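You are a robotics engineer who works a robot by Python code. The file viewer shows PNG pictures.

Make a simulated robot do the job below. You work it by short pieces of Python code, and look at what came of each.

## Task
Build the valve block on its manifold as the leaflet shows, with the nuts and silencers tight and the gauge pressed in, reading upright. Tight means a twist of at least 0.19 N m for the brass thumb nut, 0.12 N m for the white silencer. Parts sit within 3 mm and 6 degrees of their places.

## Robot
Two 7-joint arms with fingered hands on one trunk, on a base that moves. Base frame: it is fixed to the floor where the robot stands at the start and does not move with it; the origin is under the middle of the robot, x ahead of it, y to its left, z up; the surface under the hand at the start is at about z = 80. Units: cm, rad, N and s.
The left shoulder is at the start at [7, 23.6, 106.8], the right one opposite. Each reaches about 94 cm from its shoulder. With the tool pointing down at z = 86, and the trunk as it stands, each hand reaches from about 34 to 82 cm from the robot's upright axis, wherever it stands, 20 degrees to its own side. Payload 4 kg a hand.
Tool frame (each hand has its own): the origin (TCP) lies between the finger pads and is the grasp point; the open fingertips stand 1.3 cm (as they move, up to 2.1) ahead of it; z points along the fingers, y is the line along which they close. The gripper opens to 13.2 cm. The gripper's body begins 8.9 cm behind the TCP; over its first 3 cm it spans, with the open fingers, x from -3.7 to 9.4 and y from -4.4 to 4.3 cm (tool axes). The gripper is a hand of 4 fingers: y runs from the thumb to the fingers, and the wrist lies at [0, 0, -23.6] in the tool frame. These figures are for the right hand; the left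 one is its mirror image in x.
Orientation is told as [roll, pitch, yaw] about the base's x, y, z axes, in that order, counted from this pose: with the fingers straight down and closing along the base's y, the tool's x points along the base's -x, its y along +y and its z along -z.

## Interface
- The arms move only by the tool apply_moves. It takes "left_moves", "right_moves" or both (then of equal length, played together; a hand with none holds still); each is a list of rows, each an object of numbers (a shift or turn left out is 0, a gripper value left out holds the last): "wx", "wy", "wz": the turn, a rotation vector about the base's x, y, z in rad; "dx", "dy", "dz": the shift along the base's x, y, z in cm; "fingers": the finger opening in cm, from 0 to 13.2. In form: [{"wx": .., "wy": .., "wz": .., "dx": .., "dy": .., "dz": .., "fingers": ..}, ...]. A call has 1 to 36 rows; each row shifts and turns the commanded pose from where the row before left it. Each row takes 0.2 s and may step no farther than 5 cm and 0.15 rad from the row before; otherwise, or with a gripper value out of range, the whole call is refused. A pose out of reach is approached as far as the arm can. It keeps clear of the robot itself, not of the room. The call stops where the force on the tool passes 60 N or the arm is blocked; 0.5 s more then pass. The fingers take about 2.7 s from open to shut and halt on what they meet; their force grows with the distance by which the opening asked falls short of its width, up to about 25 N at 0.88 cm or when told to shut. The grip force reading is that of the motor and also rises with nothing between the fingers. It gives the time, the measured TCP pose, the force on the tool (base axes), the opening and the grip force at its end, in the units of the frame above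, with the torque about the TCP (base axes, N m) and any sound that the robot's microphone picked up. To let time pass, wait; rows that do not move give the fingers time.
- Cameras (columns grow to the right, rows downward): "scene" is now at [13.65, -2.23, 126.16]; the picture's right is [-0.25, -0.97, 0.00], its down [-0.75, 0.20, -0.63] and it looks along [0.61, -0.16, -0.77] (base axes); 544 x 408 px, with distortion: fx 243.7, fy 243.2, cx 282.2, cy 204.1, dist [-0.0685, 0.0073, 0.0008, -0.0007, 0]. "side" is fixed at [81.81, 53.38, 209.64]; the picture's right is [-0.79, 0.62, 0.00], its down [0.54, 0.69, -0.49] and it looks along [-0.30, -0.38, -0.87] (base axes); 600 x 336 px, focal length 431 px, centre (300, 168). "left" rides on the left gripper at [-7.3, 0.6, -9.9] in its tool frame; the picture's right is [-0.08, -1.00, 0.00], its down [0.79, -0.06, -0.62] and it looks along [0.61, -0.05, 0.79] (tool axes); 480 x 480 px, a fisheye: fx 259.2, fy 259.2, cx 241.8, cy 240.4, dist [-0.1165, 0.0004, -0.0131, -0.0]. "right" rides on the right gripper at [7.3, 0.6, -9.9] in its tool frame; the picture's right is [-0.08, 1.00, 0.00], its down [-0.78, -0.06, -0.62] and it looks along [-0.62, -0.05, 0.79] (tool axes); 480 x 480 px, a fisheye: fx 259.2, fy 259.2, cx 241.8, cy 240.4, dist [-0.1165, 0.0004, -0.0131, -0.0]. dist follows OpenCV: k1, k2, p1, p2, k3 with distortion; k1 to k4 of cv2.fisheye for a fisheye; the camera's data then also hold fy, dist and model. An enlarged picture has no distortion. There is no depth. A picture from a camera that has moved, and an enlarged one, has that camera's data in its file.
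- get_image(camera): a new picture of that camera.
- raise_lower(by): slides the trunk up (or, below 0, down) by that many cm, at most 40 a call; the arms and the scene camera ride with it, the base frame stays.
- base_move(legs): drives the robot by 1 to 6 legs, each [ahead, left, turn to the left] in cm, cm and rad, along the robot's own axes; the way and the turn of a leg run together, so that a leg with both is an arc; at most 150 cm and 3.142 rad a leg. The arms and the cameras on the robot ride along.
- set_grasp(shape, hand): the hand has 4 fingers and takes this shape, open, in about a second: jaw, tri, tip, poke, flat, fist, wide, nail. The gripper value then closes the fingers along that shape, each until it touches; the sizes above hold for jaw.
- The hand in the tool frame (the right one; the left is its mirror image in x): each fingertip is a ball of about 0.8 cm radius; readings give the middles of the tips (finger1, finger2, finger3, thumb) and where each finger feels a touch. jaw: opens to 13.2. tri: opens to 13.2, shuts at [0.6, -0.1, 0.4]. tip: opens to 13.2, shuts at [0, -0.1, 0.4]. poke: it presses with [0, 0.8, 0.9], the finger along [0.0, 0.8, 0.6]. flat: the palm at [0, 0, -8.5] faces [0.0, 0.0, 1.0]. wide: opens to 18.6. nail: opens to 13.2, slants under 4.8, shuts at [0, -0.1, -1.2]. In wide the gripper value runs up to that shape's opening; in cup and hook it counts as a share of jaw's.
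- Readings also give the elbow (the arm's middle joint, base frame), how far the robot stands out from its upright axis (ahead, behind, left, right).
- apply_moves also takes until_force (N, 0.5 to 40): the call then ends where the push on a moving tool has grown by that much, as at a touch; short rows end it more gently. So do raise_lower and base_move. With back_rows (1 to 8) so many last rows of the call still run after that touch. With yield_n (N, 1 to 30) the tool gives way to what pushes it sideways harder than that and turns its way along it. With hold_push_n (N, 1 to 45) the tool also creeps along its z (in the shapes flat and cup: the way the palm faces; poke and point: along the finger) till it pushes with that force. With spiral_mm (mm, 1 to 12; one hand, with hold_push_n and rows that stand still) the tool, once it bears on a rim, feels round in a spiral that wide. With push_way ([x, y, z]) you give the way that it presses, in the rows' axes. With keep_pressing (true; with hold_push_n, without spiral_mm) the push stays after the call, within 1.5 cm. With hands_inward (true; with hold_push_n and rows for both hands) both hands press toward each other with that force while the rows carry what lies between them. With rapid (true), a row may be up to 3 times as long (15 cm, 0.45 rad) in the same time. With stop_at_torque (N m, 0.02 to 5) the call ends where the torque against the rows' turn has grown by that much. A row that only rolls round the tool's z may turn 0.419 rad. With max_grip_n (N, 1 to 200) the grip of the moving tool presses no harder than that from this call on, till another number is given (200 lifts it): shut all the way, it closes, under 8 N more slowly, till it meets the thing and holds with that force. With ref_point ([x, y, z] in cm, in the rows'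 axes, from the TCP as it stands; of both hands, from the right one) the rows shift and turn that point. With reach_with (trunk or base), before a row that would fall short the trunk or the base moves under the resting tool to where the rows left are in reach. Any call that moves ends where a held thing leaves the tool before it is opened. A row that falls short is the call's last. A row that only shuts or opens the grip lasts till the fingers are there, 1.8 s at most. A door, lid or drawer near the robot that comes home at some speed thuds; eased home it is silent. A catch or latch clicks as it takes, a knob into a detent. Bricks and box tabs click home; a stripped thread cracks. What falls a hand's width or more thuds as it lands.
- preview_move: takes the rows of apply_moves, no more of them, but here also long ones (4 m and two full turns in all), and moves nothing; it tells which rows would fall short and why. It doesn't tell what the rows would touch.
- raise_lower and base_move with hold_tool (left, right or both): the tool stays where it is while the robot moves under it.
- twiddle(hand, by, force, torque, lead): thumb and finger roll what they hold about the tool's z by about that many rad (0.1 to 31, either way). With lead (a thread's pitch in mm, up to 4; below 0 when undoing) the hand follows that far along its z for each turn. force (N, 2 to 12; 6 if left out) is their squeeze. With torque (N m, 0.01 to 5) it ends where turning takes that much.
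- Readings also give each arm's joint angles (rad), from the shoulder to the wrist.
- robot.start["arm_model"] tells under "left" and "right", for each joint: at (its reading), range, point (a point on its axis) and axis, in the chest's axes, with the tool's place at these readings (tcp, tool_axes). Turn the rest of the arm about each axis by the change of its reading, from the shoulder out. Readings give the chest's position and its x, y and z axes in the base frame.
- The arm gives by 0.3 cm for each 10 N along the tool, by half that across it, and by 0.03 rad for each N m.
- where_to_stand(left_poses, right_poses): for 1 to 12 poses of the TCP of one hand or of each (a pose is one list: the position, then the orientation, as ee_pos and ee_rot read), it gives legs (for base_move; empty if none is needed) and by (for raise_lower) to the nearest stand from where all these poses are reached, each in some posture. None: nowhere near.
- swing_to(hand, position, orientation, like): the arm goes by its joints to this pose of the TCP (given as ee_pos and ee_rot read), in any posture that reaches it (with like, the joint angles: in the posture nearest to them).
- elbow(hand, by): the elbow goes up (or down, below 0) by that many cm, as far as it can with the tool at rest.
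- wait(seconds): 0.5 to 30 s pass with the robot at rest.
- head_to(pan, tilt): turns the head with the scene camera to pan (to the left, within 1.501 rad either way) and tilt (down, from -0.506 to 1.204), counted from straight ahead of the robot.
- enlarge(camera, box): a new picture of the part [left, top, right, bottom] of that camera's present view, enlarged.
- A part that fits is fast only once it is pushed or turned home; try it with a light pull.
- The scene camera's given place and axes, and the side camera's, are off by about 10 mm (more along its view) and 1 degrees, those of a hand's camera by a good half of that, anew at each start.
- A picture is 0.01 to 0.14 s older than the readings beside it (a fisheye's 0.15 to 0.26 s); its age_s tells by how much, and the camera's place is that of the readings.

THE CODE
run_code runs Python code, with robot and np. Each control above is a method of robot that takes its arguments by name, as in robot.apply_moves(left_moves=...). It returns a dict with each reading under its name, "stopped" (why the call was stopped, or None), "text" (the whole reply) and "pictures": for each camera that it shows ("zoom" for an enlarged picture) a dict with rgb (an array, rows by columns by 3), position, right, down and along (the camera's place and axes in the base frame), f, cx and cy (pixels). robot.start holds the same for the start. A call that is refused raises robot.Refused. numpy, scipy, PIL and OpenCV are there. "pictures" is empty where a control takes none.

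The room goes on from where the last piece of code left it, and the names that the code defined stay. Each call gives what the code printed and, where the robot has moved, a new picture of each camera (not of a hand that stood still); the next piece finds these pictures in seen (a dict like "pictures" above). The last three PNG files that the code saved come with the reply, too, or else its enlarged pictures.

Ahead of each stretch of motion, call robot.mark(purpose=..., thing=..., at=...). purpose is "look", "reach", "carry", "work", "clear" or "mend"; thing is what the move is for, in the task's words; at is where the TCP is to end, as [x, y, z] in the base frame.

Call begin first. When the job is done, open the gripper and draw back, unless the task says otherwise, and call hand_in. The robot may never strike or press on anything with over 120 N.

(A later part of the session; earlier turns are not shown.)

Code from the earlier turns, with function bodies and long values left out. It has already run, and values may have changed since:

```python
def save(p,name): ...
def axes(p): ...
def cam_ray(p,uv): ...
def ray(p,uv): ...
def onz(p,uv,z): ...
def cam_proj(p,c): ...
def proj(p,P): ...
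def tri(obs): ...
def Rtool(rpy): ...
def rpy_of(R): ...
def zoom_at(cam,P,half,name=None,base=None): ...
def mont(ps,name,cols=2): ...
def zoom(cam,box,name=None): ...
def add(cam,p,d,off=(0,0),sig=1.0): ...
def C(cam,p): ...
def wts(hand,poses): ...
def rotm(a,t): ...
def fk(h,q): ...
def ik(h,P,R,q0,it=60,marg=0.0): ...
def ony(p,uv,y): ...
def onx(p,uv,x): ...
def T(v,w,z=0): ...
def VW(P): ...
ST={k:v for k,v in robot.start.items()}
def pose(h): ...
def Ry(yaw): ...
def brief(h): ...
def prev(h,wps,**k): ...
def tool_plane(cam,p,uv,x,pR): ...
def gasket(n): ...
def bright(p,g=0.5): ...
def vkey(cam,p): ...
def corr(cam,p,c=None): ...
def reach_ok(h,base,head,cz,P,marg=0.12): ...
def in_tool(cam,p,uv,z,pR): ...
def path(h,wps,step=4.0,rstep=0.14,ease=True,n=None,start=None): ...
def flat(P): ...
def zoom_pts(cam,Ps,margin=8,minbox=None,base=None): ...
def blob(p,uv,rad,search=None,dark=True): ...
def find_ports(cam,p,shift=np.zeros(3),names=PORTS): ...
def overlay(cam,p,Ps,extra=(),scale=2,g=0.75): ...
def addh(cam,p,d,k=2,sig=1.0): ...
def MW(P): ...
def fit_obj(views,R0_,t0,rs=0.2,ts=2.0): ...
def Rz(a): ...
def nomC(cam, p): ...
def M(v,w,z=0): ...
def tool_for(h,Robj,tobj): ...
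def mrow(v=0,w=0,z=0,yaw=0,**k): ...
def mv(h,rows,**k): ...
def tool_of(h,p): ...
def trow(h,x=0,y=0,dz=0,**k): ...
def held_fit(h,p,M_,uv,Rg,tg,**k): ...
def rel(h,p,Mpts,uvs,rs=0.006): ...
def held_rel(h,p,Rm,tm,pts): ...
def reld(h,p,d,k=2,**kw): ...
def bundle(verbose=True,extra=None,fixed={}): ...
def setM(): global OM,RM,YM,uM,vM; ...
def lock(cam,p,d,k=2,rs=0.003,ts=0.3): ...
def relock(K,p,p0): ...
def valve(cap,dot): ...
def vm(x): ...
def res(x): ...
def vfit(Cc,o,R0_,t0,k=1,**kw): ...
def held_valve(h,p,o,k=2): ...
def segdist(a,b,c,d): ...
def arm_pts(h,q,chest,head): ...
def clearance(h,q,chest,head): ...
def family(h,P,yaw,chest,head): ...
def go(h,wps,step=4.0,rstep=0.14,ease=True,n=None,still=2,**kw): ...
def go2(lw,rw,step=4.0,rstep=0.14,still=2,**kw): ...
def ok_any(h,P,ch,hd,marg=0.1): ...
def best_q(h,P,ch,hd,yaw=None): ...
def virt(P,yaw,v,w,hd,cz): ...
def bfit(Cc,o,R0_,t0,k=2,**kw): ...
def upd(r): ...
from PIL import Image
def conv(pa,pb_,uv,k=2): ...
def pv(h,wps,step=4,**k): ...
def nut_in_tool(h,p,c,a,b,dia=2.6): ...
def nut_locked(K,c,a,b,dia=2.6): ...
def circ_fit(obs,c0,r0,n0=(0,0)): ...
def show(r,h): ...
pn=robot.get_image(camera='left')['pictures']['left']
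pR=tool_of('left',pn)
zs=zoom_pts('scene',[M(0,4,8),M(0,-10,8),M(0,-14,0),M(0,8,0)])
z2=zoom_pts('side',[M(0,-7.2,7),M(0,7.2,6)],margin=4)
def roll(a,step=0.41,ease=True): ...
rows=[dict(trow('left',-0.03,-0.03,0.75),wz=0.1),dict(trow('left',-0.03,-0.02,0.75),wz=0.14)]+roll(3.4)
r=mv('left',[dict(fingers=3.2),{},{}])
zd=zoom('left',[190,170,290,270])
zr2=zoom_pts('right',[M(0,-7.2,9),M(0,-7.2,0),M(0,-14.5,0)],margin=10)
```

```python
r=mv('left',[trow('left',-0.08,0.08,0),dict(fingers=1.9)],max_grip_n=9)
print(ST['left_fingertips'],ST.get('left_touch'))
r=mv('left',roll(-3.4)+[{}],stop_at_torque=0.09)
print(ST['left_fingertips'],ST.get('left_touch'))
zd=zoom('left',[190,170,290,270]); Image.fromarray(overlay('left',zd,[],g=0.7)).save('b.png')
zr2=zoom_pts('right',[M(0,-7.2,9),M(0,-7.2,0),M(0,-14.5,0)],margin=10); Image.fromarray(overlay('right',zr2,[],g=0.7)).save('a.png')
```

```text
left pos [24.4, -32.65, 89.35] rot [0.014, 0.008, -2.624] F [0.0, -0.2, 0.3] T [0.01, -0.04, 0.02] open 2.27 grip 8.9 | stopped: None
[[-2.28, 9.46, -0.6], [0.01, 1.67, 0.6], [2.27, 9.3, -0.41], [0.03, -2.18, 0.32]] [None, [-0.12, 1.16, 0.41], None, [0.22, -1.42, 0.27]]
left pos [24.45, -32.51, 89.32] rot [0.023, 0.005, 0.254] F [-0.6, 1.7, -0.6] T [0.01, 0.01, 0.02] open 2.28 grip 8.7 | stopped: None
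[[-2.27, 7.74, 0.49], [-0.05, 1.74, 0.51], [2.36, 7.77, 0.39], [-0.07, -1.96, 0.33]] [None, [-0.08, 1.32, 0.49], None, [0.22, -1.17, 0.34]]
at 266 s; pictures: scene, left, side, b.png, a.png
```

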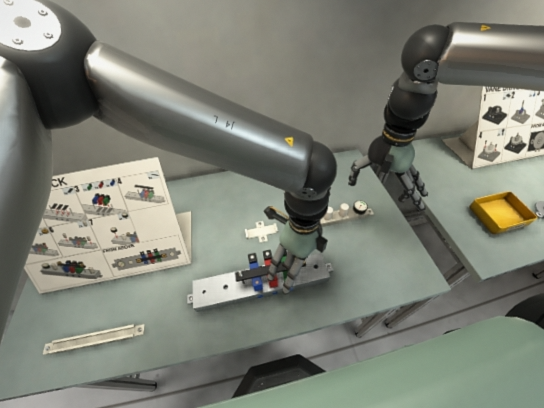

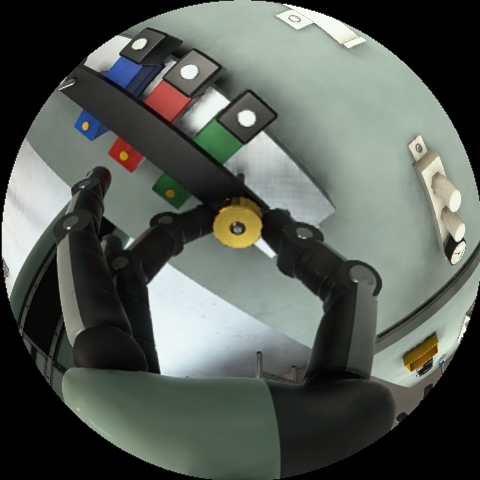

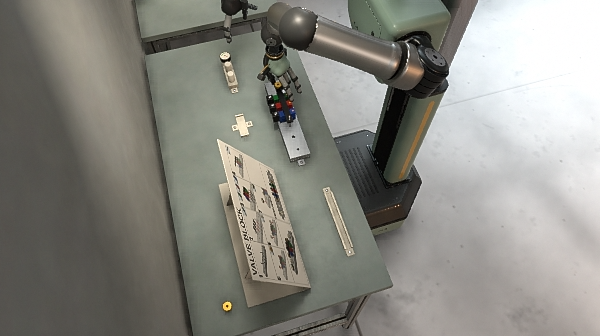

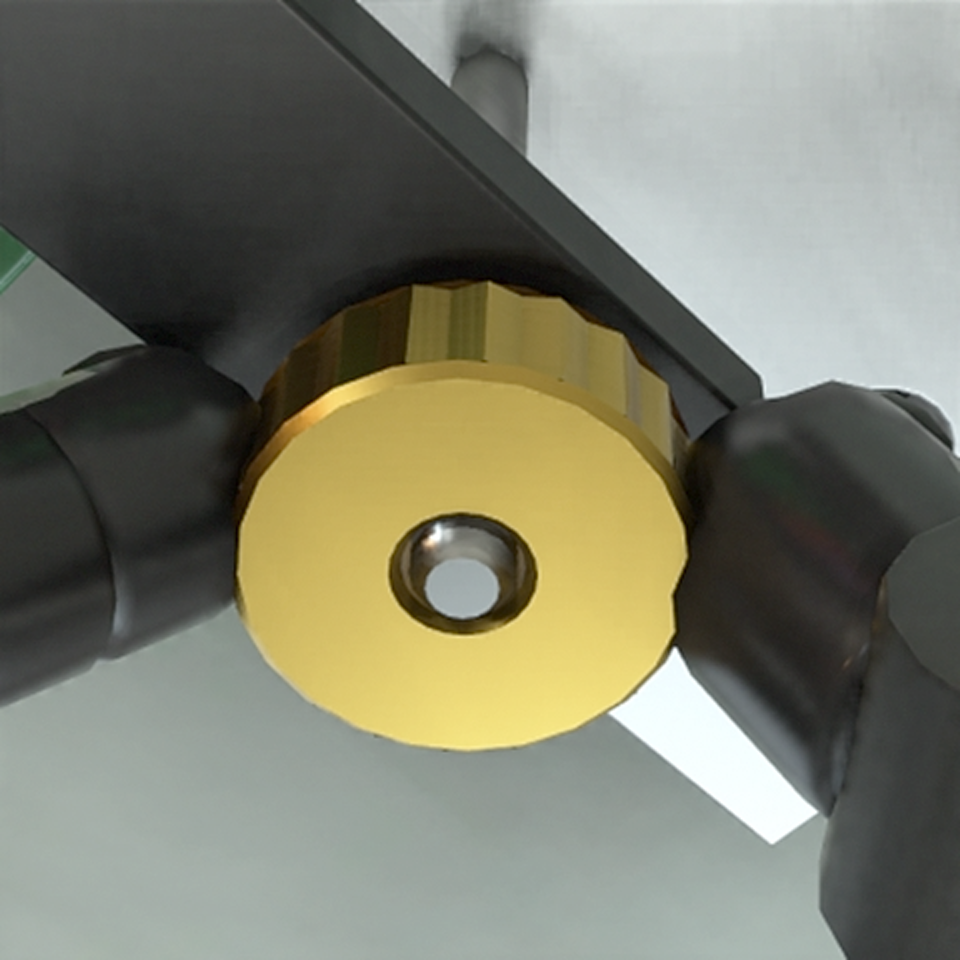

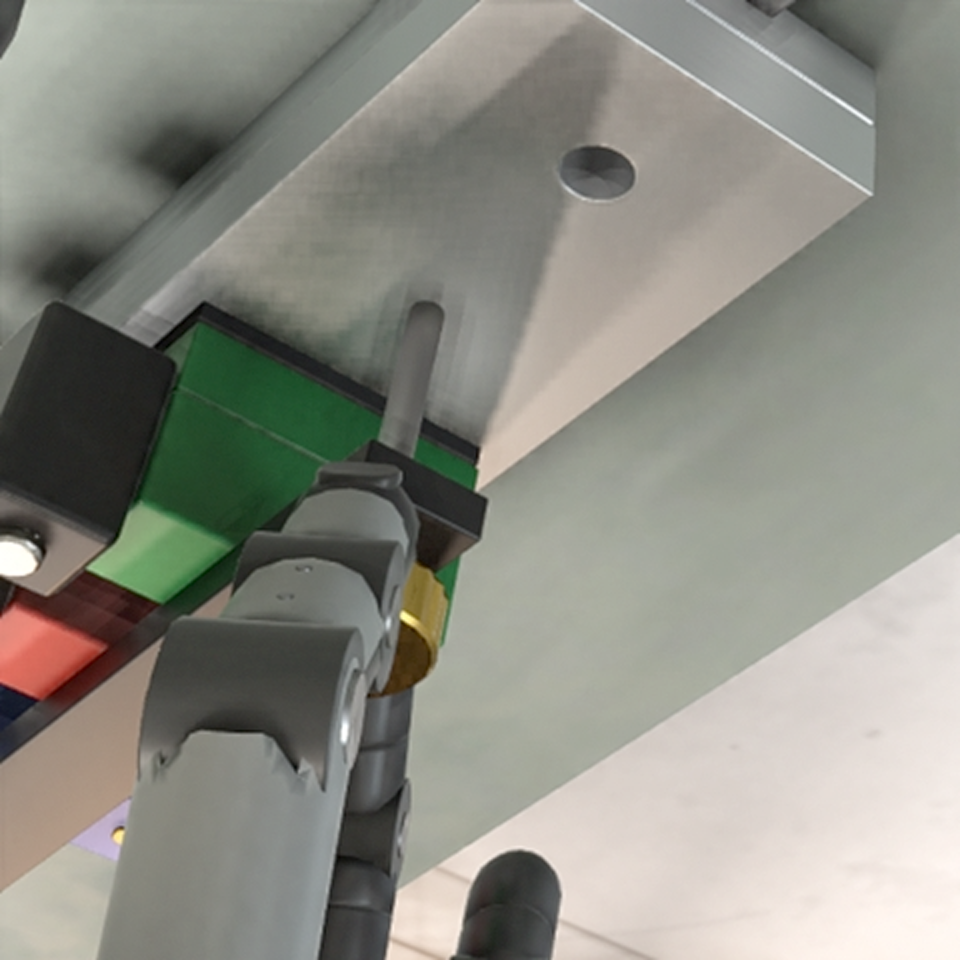

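```python
def stroke(h,a,op,cl,grip,tq,dz=0.0,back=None,shift=(0,0)):
    b=a if back is None else back
    pre=[dict(fingers=op)]+([trow(h,shift[0],shift[1],dz)] if dz or any(shift) else [])+roll(b)+[dict(fingers=cl)]
    r=upd(robot.apply_moves(**{h+'_moves':pre},max_grip_n=grip))
    if r['stopped']: brief(h); return r
    r=mv(h,roll(-a),stop_at_torque=tq); return r
for i in range(3):
    r=stroke('left',3.4,3.1,1.9,9,0.09,dz=-0.08 if i==1 else 0)
    print(ST.get('left_touch'))
    if r['stopped']: break
zd=zoom('left',[190,170,290,270]); Image.fromarray(overlay('left',zd,[],g=0.7)).save('b.png')
zs=zoom_pts('scene',[M(0,4,8),M(0,-10,8),M(0,-14,0),M(0,8,0)]); Image.fromarray(overlay('scene',zs,[],g=0.6)).save('c.png')
```

```text
left pos [24.41, -32.42, 89.38] rot [0.017, 0.001, 0.258] F [-0.7, 0.2, 0.2] T [0.0, 0.04, -0.01] open 2.04 grip 3.5 | stopped: None
[None, [-0.13, 1.29, 0.47], None, [0.08, -1.22, 0.41]]
left pos [24.4, -32.55, 89.38] rot [0.02, 0.003, 0.26] F [-1.3, 0.3, 1.6] T [-0.02, 0.04, 0.0] open 2.03 grip 4.2 | stopped: None
[None, [-0.02, 1.27, 0.5], None, [-0.06, -1.09, 0.4]]
left pos [23.51, -32.67, 89.35] rot [0.013, -0.018, -3.008] F [-13.9, 0.1, 1.3] T [-0.03, 0.05, 0.02] open 1.86 grip 6.0 | stopped: stopped in row 3 (left hand): the torque grew by the amount asked; the commanded pose is now the measured one
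[None, [0.39, 0.93, 0.4], None, [0.54, -1.31, 0.3]]
at 286 s; pictures: scene, left, side, b.png, c.png
```

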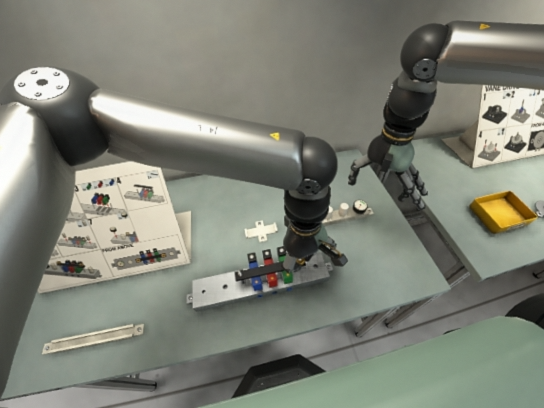

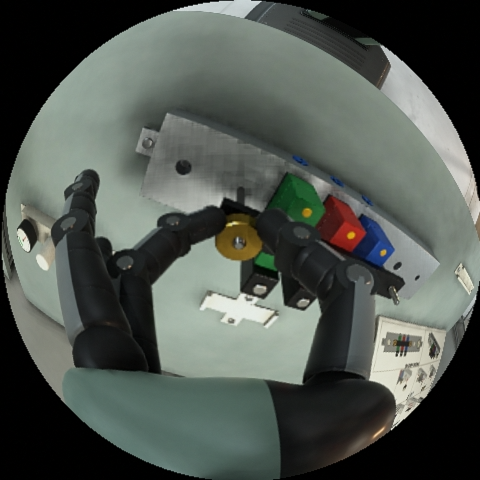

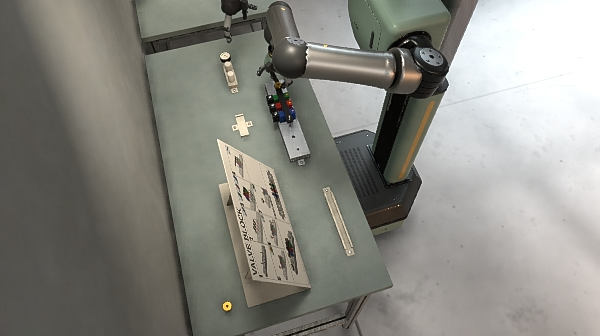

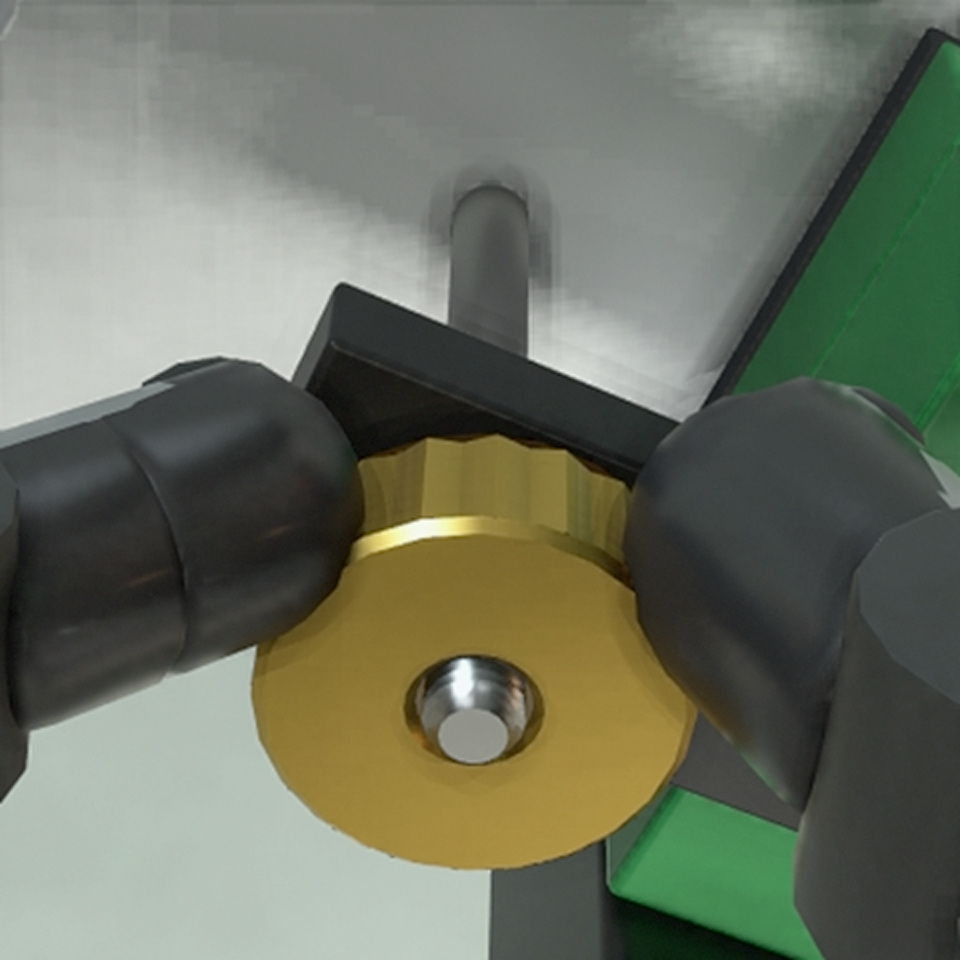

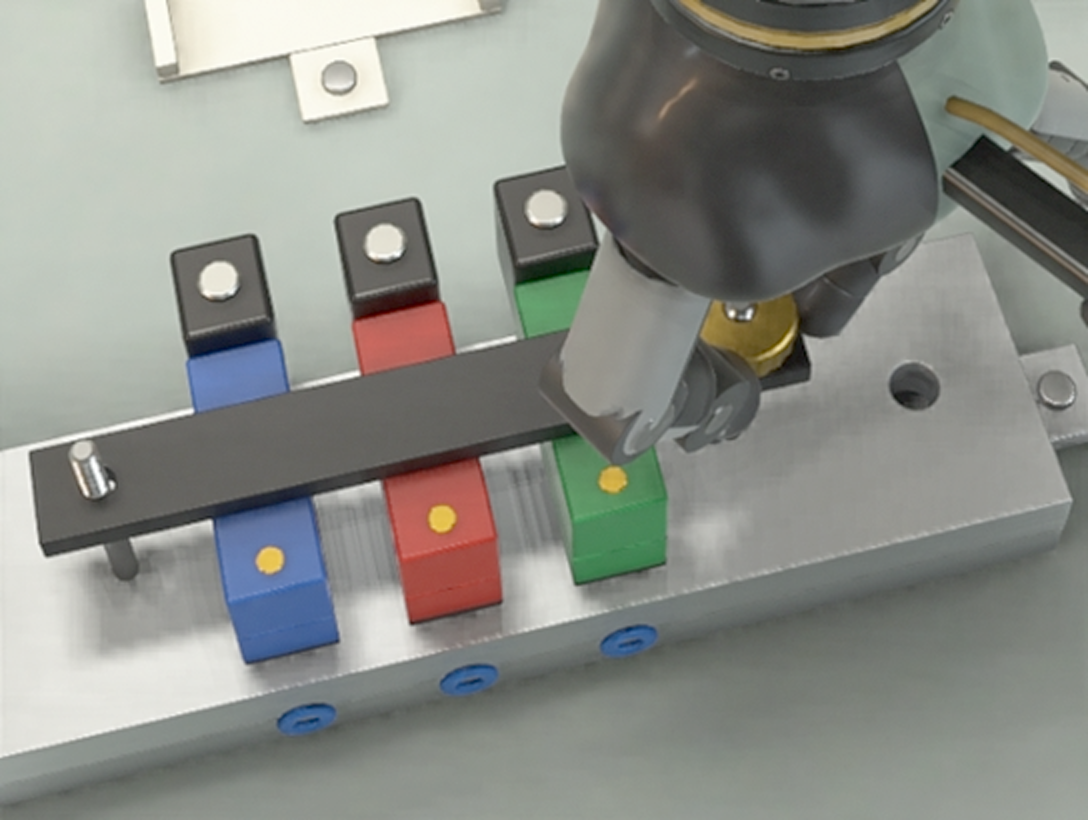

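```python
print(ST['left_joint angles'],ST['left_fingertips'])
print(nut_in_tool('left',zd,(474,709),(251,690),(697,712),dia=2.56))
robot.mark(purpose='mend',thing='brass thumb nut',at=[float(x) for x in M(0,-7.2,6.25)])
r=mv('left',[dict(fingers=3.2),{},{}]); print(MW(pose('left')[0]),ST.get('left_mean force'))
zd=zoom('left',[190,170,290,270]); Image.fromarray(overlay('left',zd,[],g=0.7)).save('b.png')
zr2=zoom_pts('right',[M(0,-7.2,9),M(0,-7.2,0),M(0,-14.5,0)],margin=10); Image.fromarray(overlay('right',zr2,[],g=0.7)).save('a.png')
```

```text
[1.827, -0.15, -1.862, 1.761, -1.178, 0.187, 2.414] [[-2.28, 8.06, 0.18], [-0.01, 1.39, 0.44], [2.31, 8.27, 0.19], [-0.06, -1.77, 0.32]]
[ 0.989 -0.121  0.06 ]
left pos [23.17, -32.85, 89.4] rot [0.011, -0.023, -3.015] F [-0.1, -0.3, -0.5] T [0.01, -0.01, 0.0] open 3.28 grip 0.0 | stopped: None
[-1.114 -8.043  6.503] [-1.01, 0.06, 0.0]
at 289 s; pictures: scene, left, side, b.png, a.png
```

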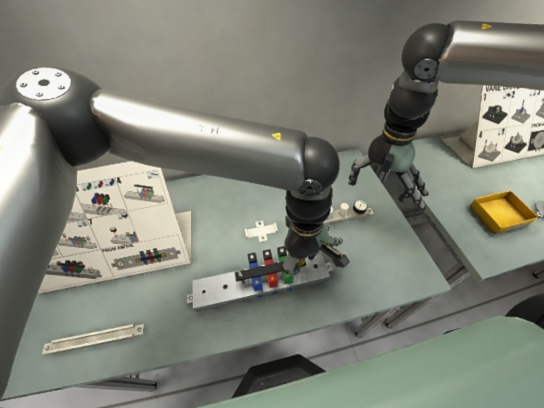

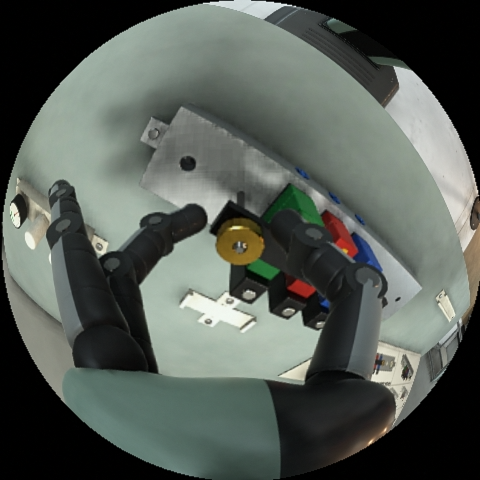

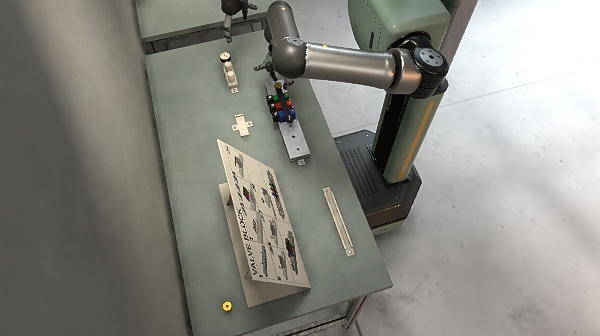

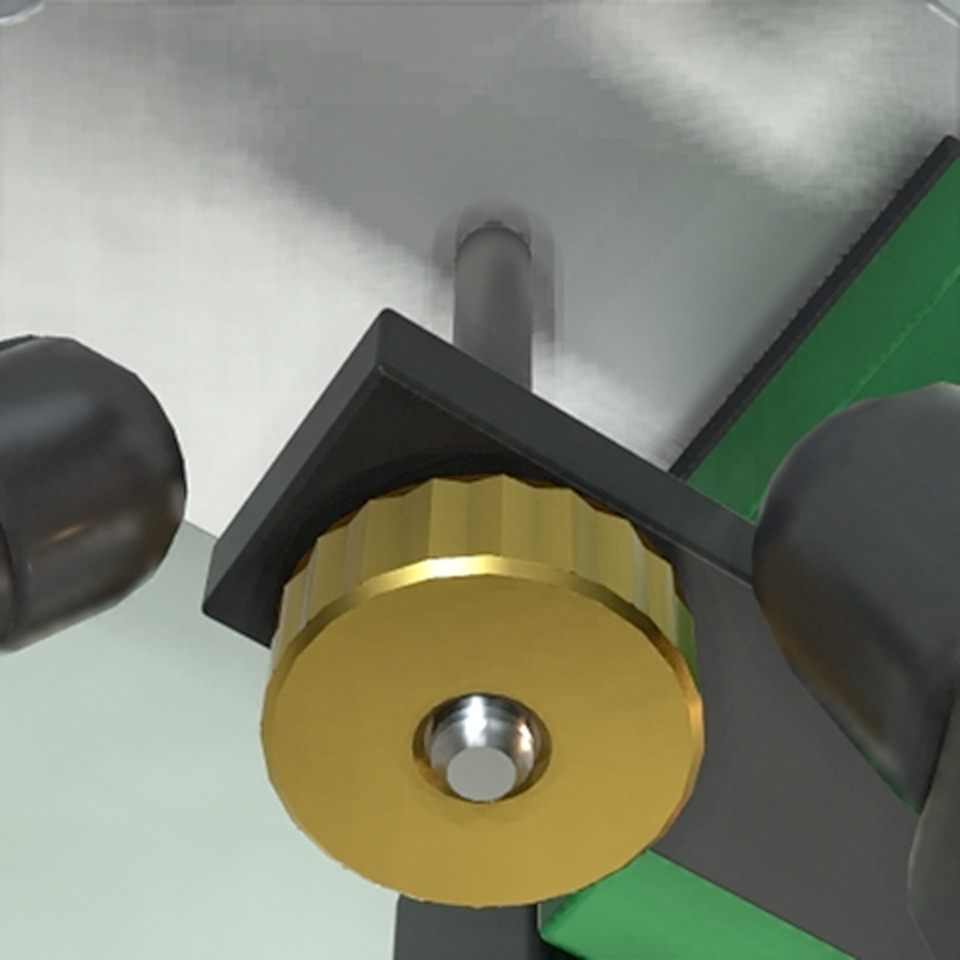

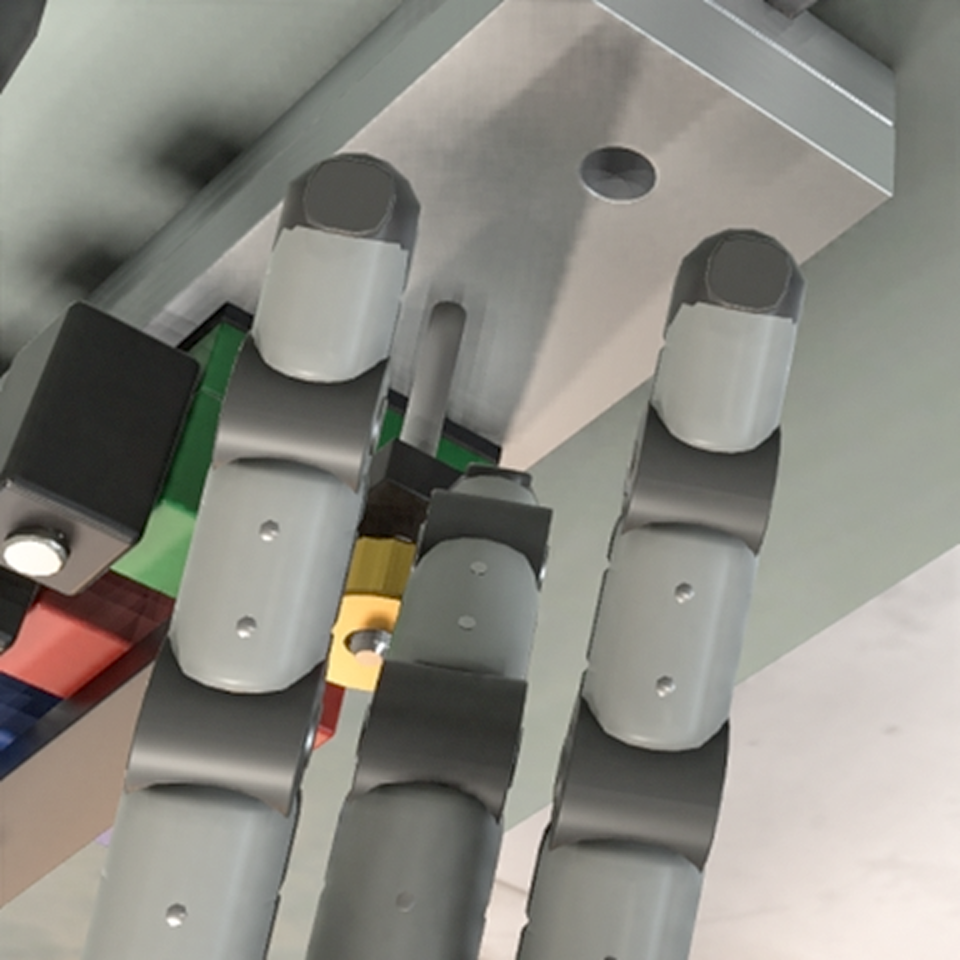

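```python
nt=nut_in_tool('left',zd,(482,747),(261,728),(705,750),dia=2.56); print(nt)
pT,RT=pose('left'); tg=pT+RT@np.array([nt[0],nt[1]+0.03,0]); print(MW(tg)); tg[2]=pT[2]-0.22
r=go('left',[(tg,Ry(3.4),None)],step=0.6,rstep=0.08,ease=False)
print(MW(pose('left')[0]))
zd=zoom('left',[190,170,290,270]); Image.fromarray(overlay('left',zd,[],g=0.7)).save('b.png')
```

```text
[ 1.195 -0.185 -0.026]
[-0.138 -7.337  6.474]
left pos [24.82, -32.44, 89.06] rot [-0.003, 0.012, -2.865] F [-6.7, 1.0, -0.1] T [0.03, 0.12, 0.19] open 3.41 grip 0.2 | stopped: None
[ 0.275 -7.062  6.163]
at 290 s; pictures: scene, left, side, b.png
```

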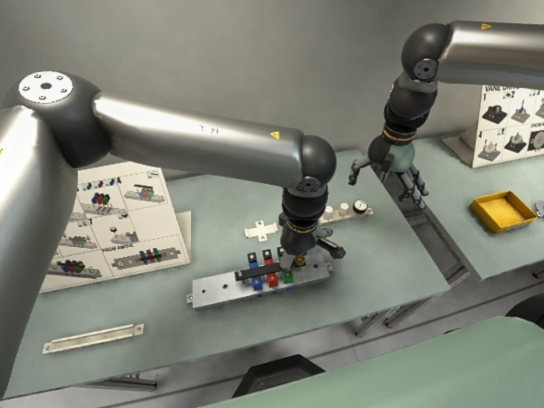

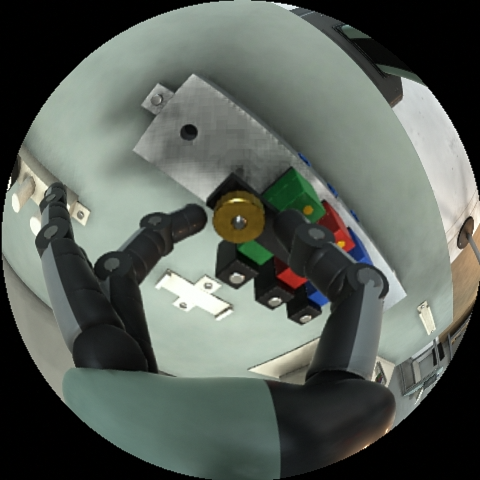

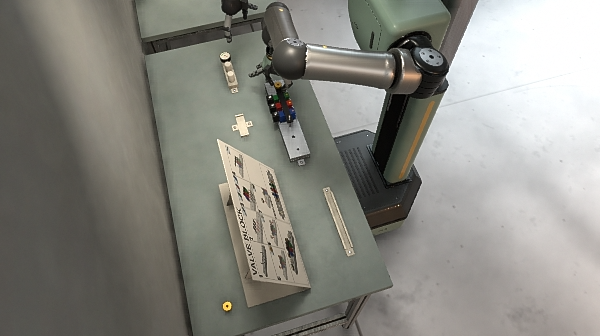

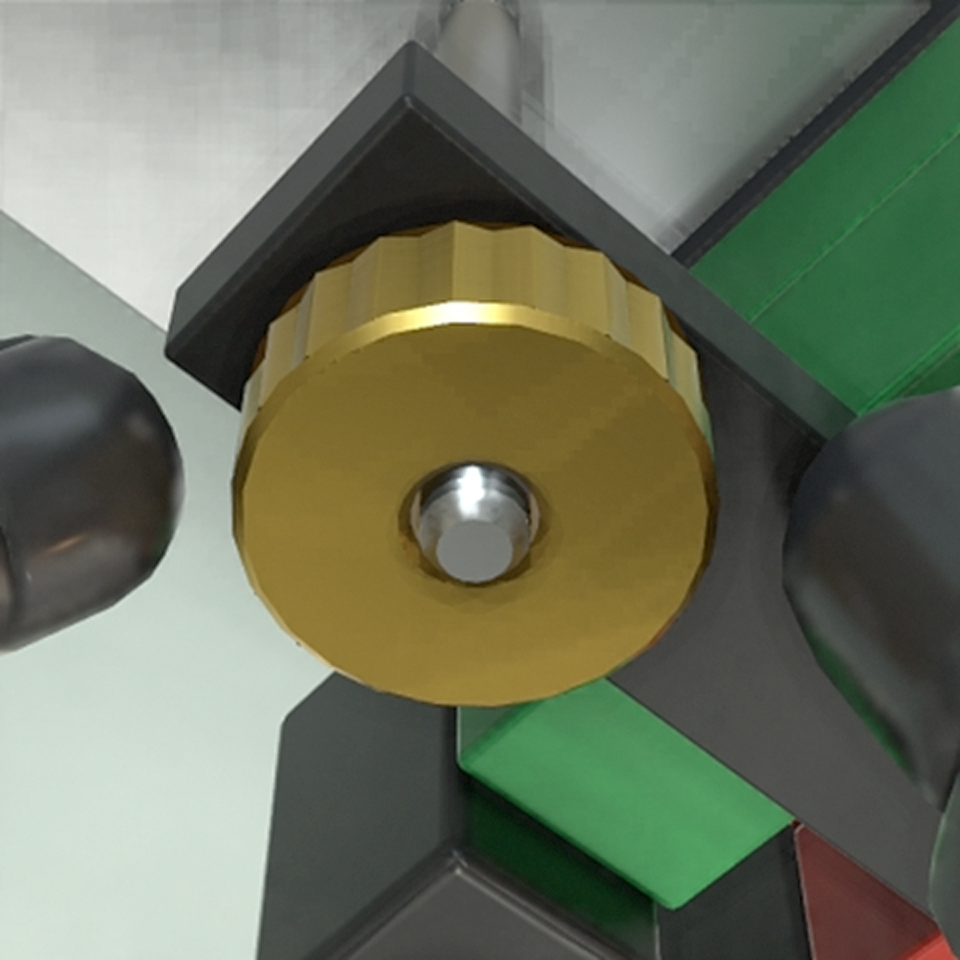

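```python
print(ST.get('left_touch'))
nt=nut_in_tool('left',zd,(475,523),(232,500),(717,507),dia=2.56); print(nt)
r=mv('left',[trow('left',nt[0]-0.12,nt[1]+0.05,0.1),trow('left',0,0,0.27),{},{}])
print(MW(pose('left')[0]),ST.get('left_touch'),ST.get('left_mean force'))
zd=zoom('left',[190,170,290,270]); Image.fromarray(overlay('left',zd,[],g=0.7)).save('b.png')
```

```text
[None, None, None, [0.54, -3.03, 1.42]]
[-0.444 -0.009 -0.176]
left pos [24.7, -32.42, 89.47] rot [0.001, 0.02, -2.872] F [-0.4, 0.4, 0.8] T [0.0, -0.02, 0.01] open 3.27 grip 0.0 | stopped: None
[ 0.156 -7.087  6.573] None [0.34, 0.25, -0.19]
at 292 s; pictures: scene, left, side, b.png
```

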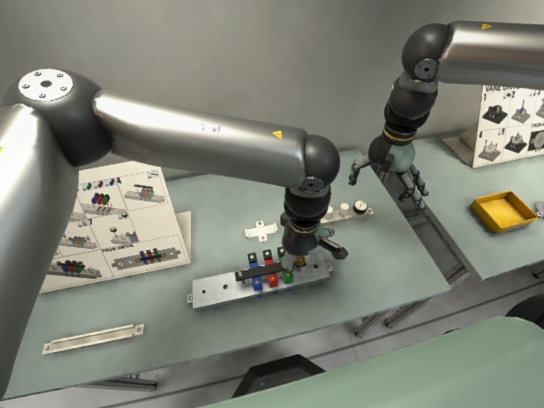

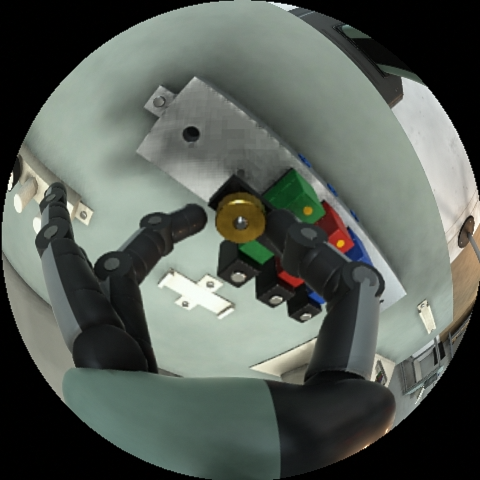

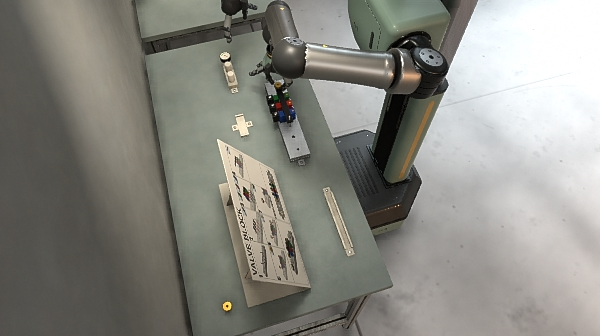

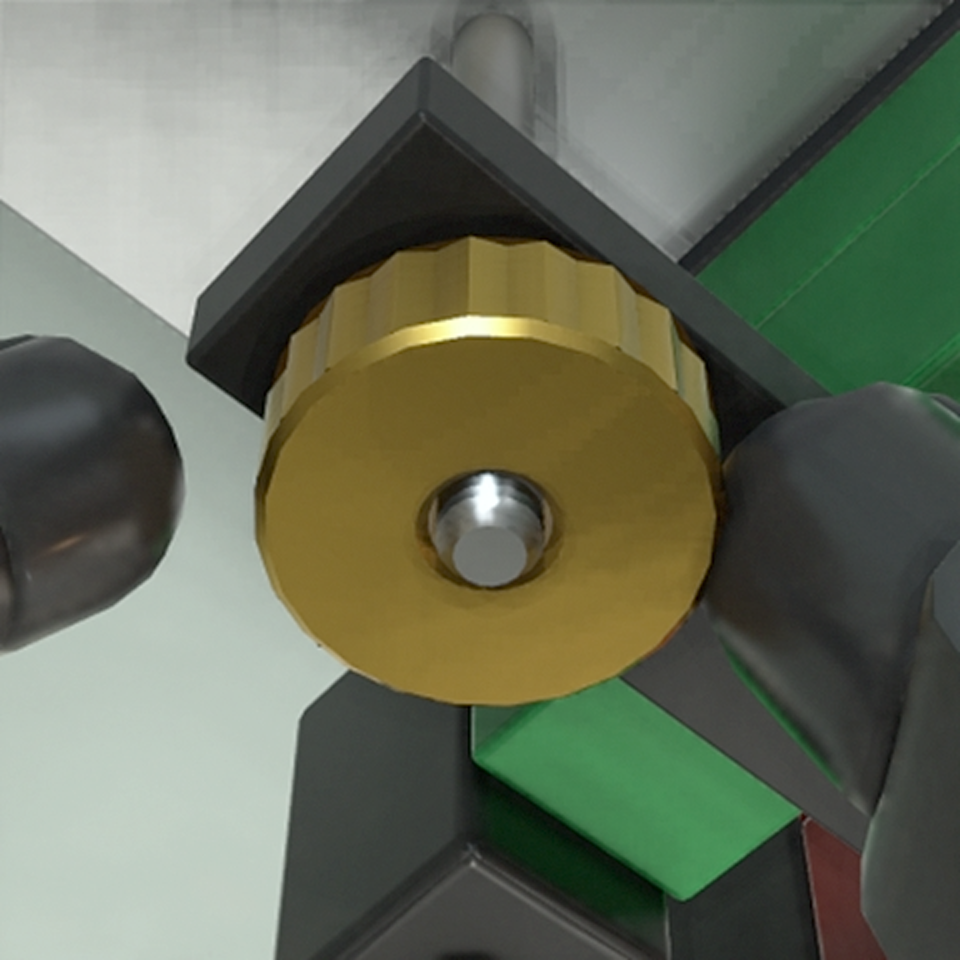

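```python
nt=nut_in_tool('left',zd,(490,529),(255,510),(724,512),dia=2.56); print(nt)
pT,RT=pose('left'); tg=pT+RT@np.array([nt[0],nt[1]+0.03,0]); print(MW(tg)); tg[2]=pT[2]-0.02
robot.mark(purpose='work',thing='brass thumb nut',at=[float(x) for x in tg])
r=go('left',[(tg,Ry(3.42),None)],step=0.6,rstep=0.08,ease=False,still=0)
r=mv('left',[dict(fingers=1.5)],max_grip_n=8); print(MW(pose('left')[0]),ST.get('left_touch'))
r=mv('left',roll(-3.15,0.33)+[{}],stop_at_torque=0.08); print(MW(pose('left')[0]),ST.get('left_touch'))
zd=zoom('left',[190,170,290,270]); Image.fromarray(overlay('left',zd,[],g=0.7)).save('b.png')
```

```text
[-0.191 -0.11   0.157]
[-0.045 -7.137  6.569]
left pos [24.38, -32.4, 89.31] rot [-0.006, 0.0, -2.863] F [0.2, -0.8, -0.1] T [0.0, 0.0, -0.01] open 3.32 grip 0.0 | stopped: None
left pos [24.37, -32.41, 89.31] rot [-0.006, 0.0, -2.863] F [-0.1, 0.0, 0.3] T [0.0, -0.02, -0.02] open 2.33 grip 7.8 | stopped: None
[-0.155 -7.198  6.413] [None, [0.15, 1.2, 0.52], None, [-0.17, -1.32, 0.31]]
left pos [24.35, -32.41, 89.36] rot [0.005, -0.003, 0.275] F [1.3, -0.9, 1.0] T [0.0, 0.01, 0.01] open 2.11 grip 8.0 | stopped: None
[-0.174 -7.205  6.463] [None, [0.05, 1.23, 0.53], None, [-0.15, -1.29, 0.36]]
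at 296 s; pictures: scene, left, side, b.png
```

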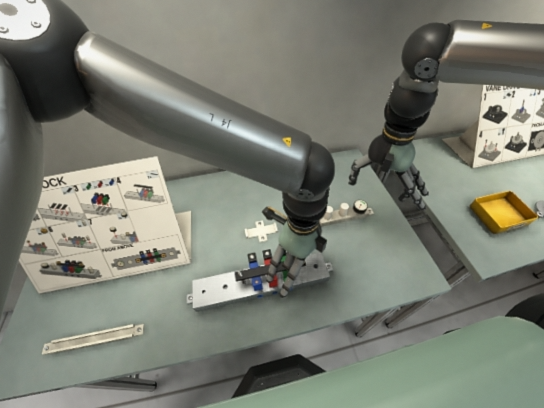

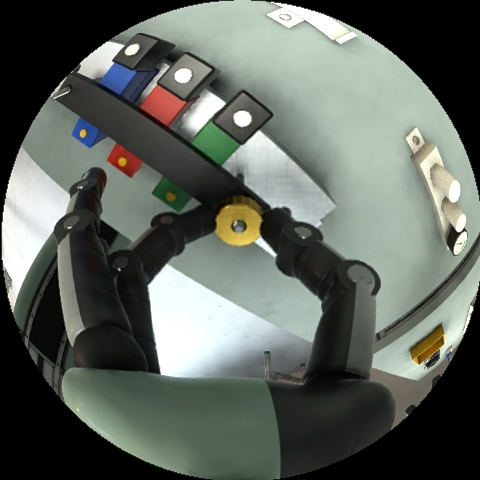

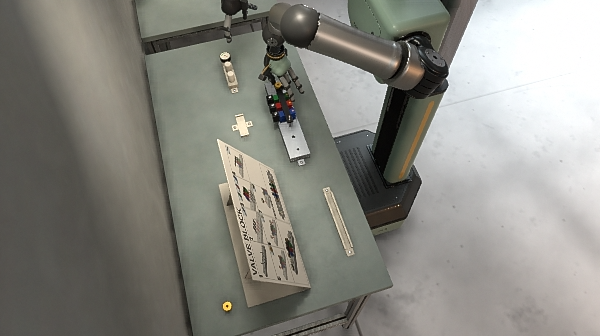

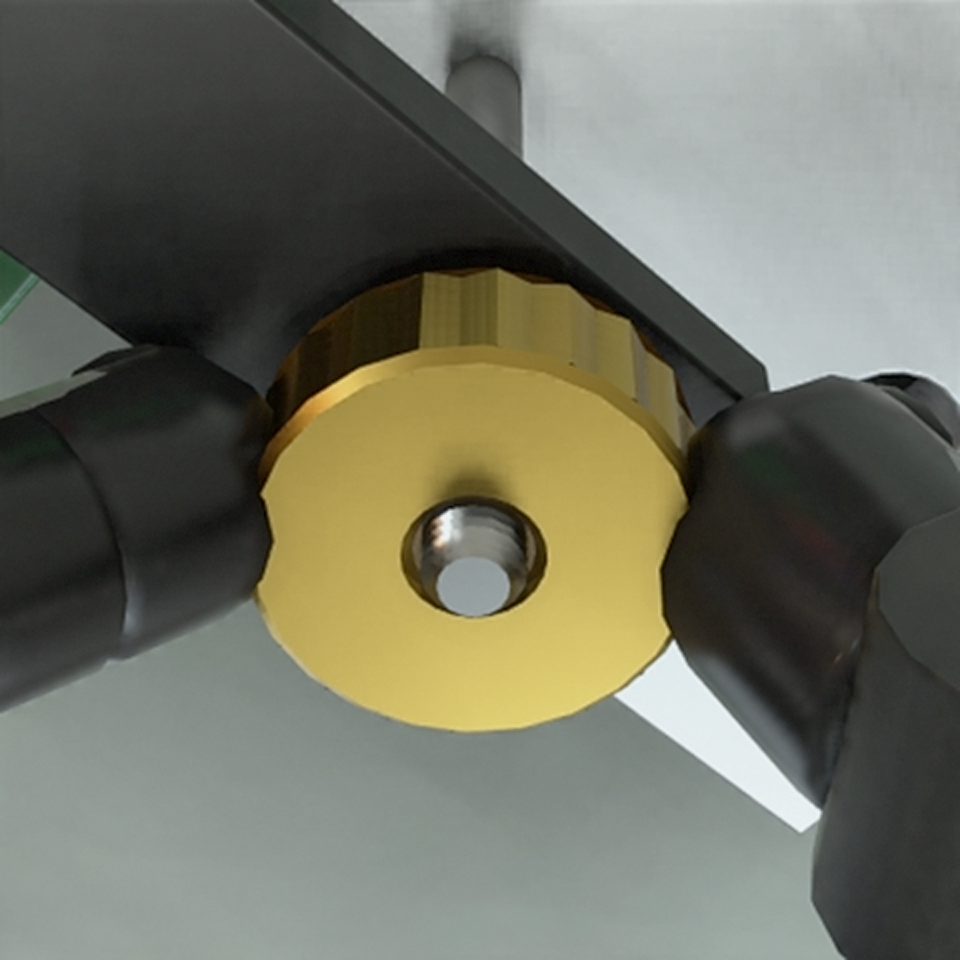

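```python
def stroke(h,a,op,cl,grip,tq,dz=0.0,back=None,shift=(0,0),st=0.33):
    b=a if back is None else back
    pre=[dict(fingers=op)]+([trow(h,shift[0],shift[1],dz)] if dz or any(shift) else [])+roll(b)+[dict(fingers=cl)]
    r=upd(robot.apply_moves(**{h+'_moves':pre},max_grip_n=grip))
    if r['stopped'] or np.linalg.norm(r[h+'_wrist_force'])>5: brief(h); r['stopped']=r['stopped'] or 'side force'; return r
    r=mv(h,roll(-a,st),stop_at_torque=tq); return r
for i in range(2):
    r=stroke('left',3.15,3.2,1.5,8,0.08,dz=0.05 if i==0 else 0)
    print(MW(pose('left')[0]),ST.get('left_touch'))
    if r['stopped']: break
zd=zoom('left',[190,170,290,270]); Image.fromarray(overlay('left',zd,[],g=0.7)).save('b.png')
zs=zoom_pts('scene',[M(0,4,8),M(0,-10,8),M(0,-14,0),M(0,8,0)]); Image.fromarray(overlay('scene',zs,[],g=0.6)).save('c.png')
```

```text
left pos [24.38, -32.42, 89.38] rot [-0.001, 0.002, 0.265] F [0.6, -2.5, 0.4] T [-0.02, 0.01, 0.0] open 2.05 grip 8.1 | stopped: None
[-0.142 -7.203  6.483] [None, [0.03, 1.19, 0.48], None, [-0.06, -1.17, 0.26]]
left pos [24.47, -32.42, 89.46] rot [0.002, 0.001, 0.272] F [-0.2, -0.5, 0.3] T [-0.01, -0.01, 0.03] open 2.21 grip 8.0 | stopped: None
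[-0.058 -7.171  6.563] [None, [0.0, 1.25, 0.36], None, [0.04, -1.29, 0.31]]
at 312 s; pictures: scene, side, b.png, c.png
```

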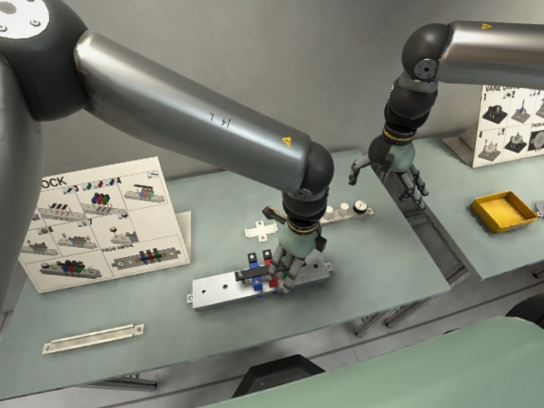

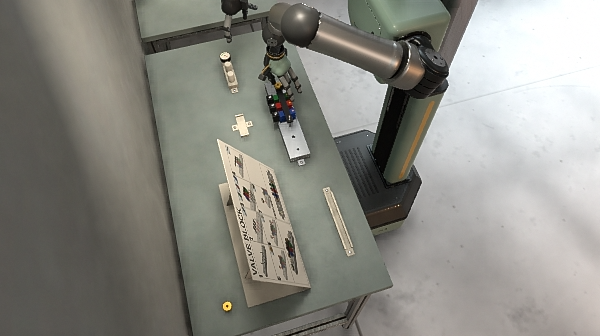

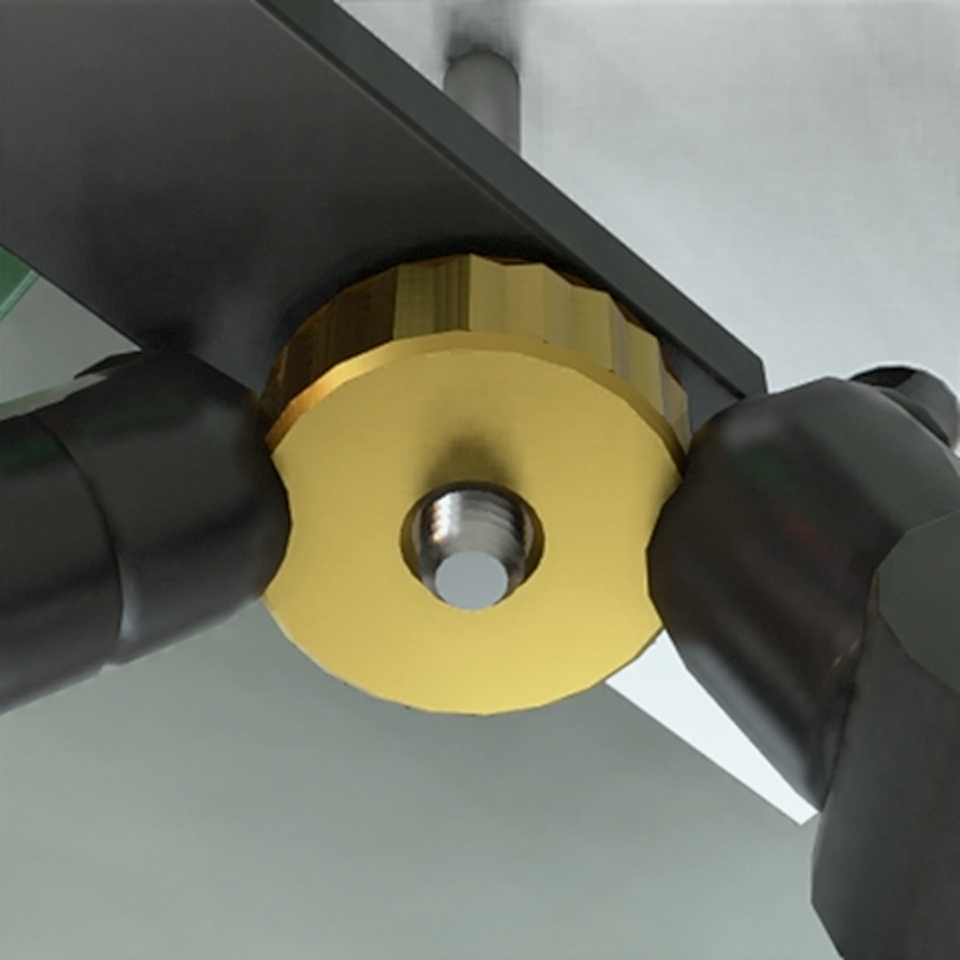

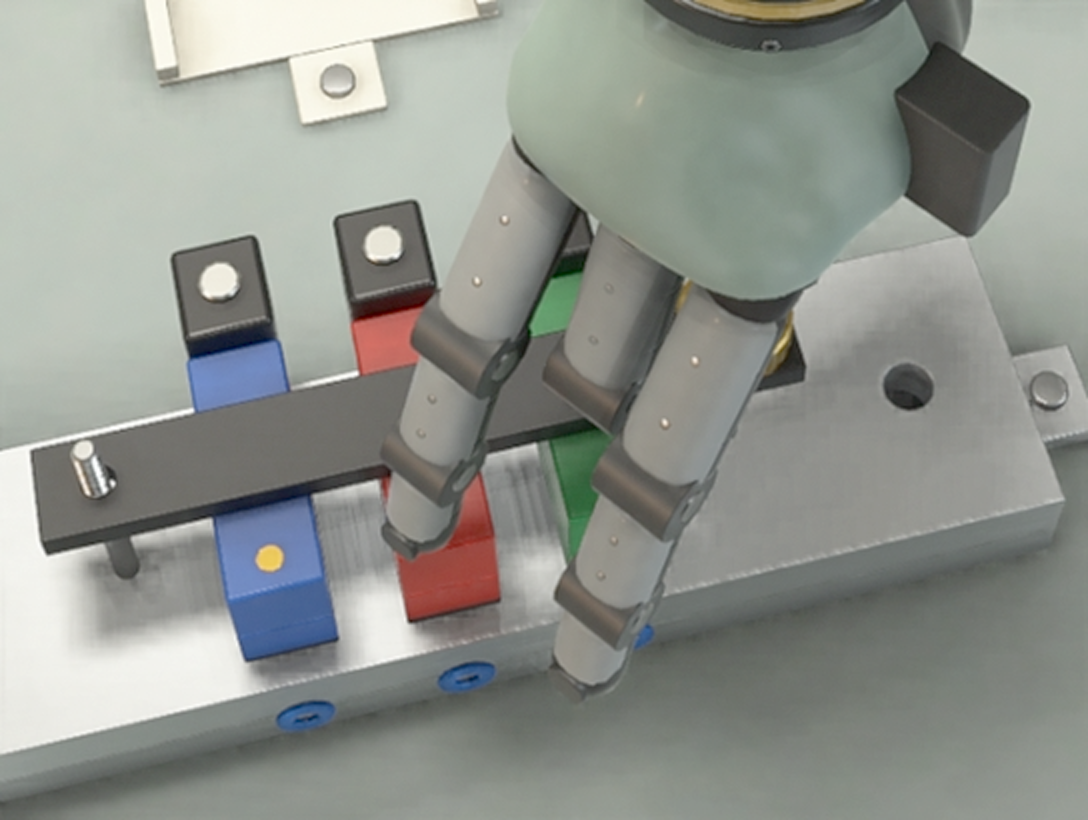

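```python
for i in range(2):
    r=stroke('left',3.15,3.2,1.5,8,0.08,dz=-0.04 if i==0 else 0)
    print(MW(pose('left')[0]),ST.get('left_touch'))
    if r['stopped']: break
zd=zoom('left',[190,170,290,270]); Image.fromarray(overlay('left',zd,[],g=0.7)).save('b.png')
zs=zoom_pts('scene',[M(0,4,8),M(0,-10,8),M(0,-14,0),M(0,8,0)]); Image.fromarray(overlay('scene',zs,[],g=0.6)).save('c.png')
```

```text
left pos [24.46, -32.53, 89.23] rot [0.006, 0.002, 0.267] F [-3.3, 0.4, -0.4] T [0.02, 0.04, 0.02] open 2.04 grip 8.2 | stopped: None
[-0.028 -7.277  6.333] [None, [0.03, 1.19, 0.5], None, [0.08, -1.24, 0.28]]
left pos [24.53, -32.33, 89.4] rot [0.001, -0.002, 0.269] F [-0.7, -1.3, 0.2] T [-0.01, 0.04, 0.02] open 1.98 grip 8.5 | stopped: None
[-0.035 -7.065  6.503] [None, [-0.02, 1.25, 0.44], None, [-0.02, -1.3, 0.29]]
at 326 s; pictures: scene, side, b.png, c.png
```

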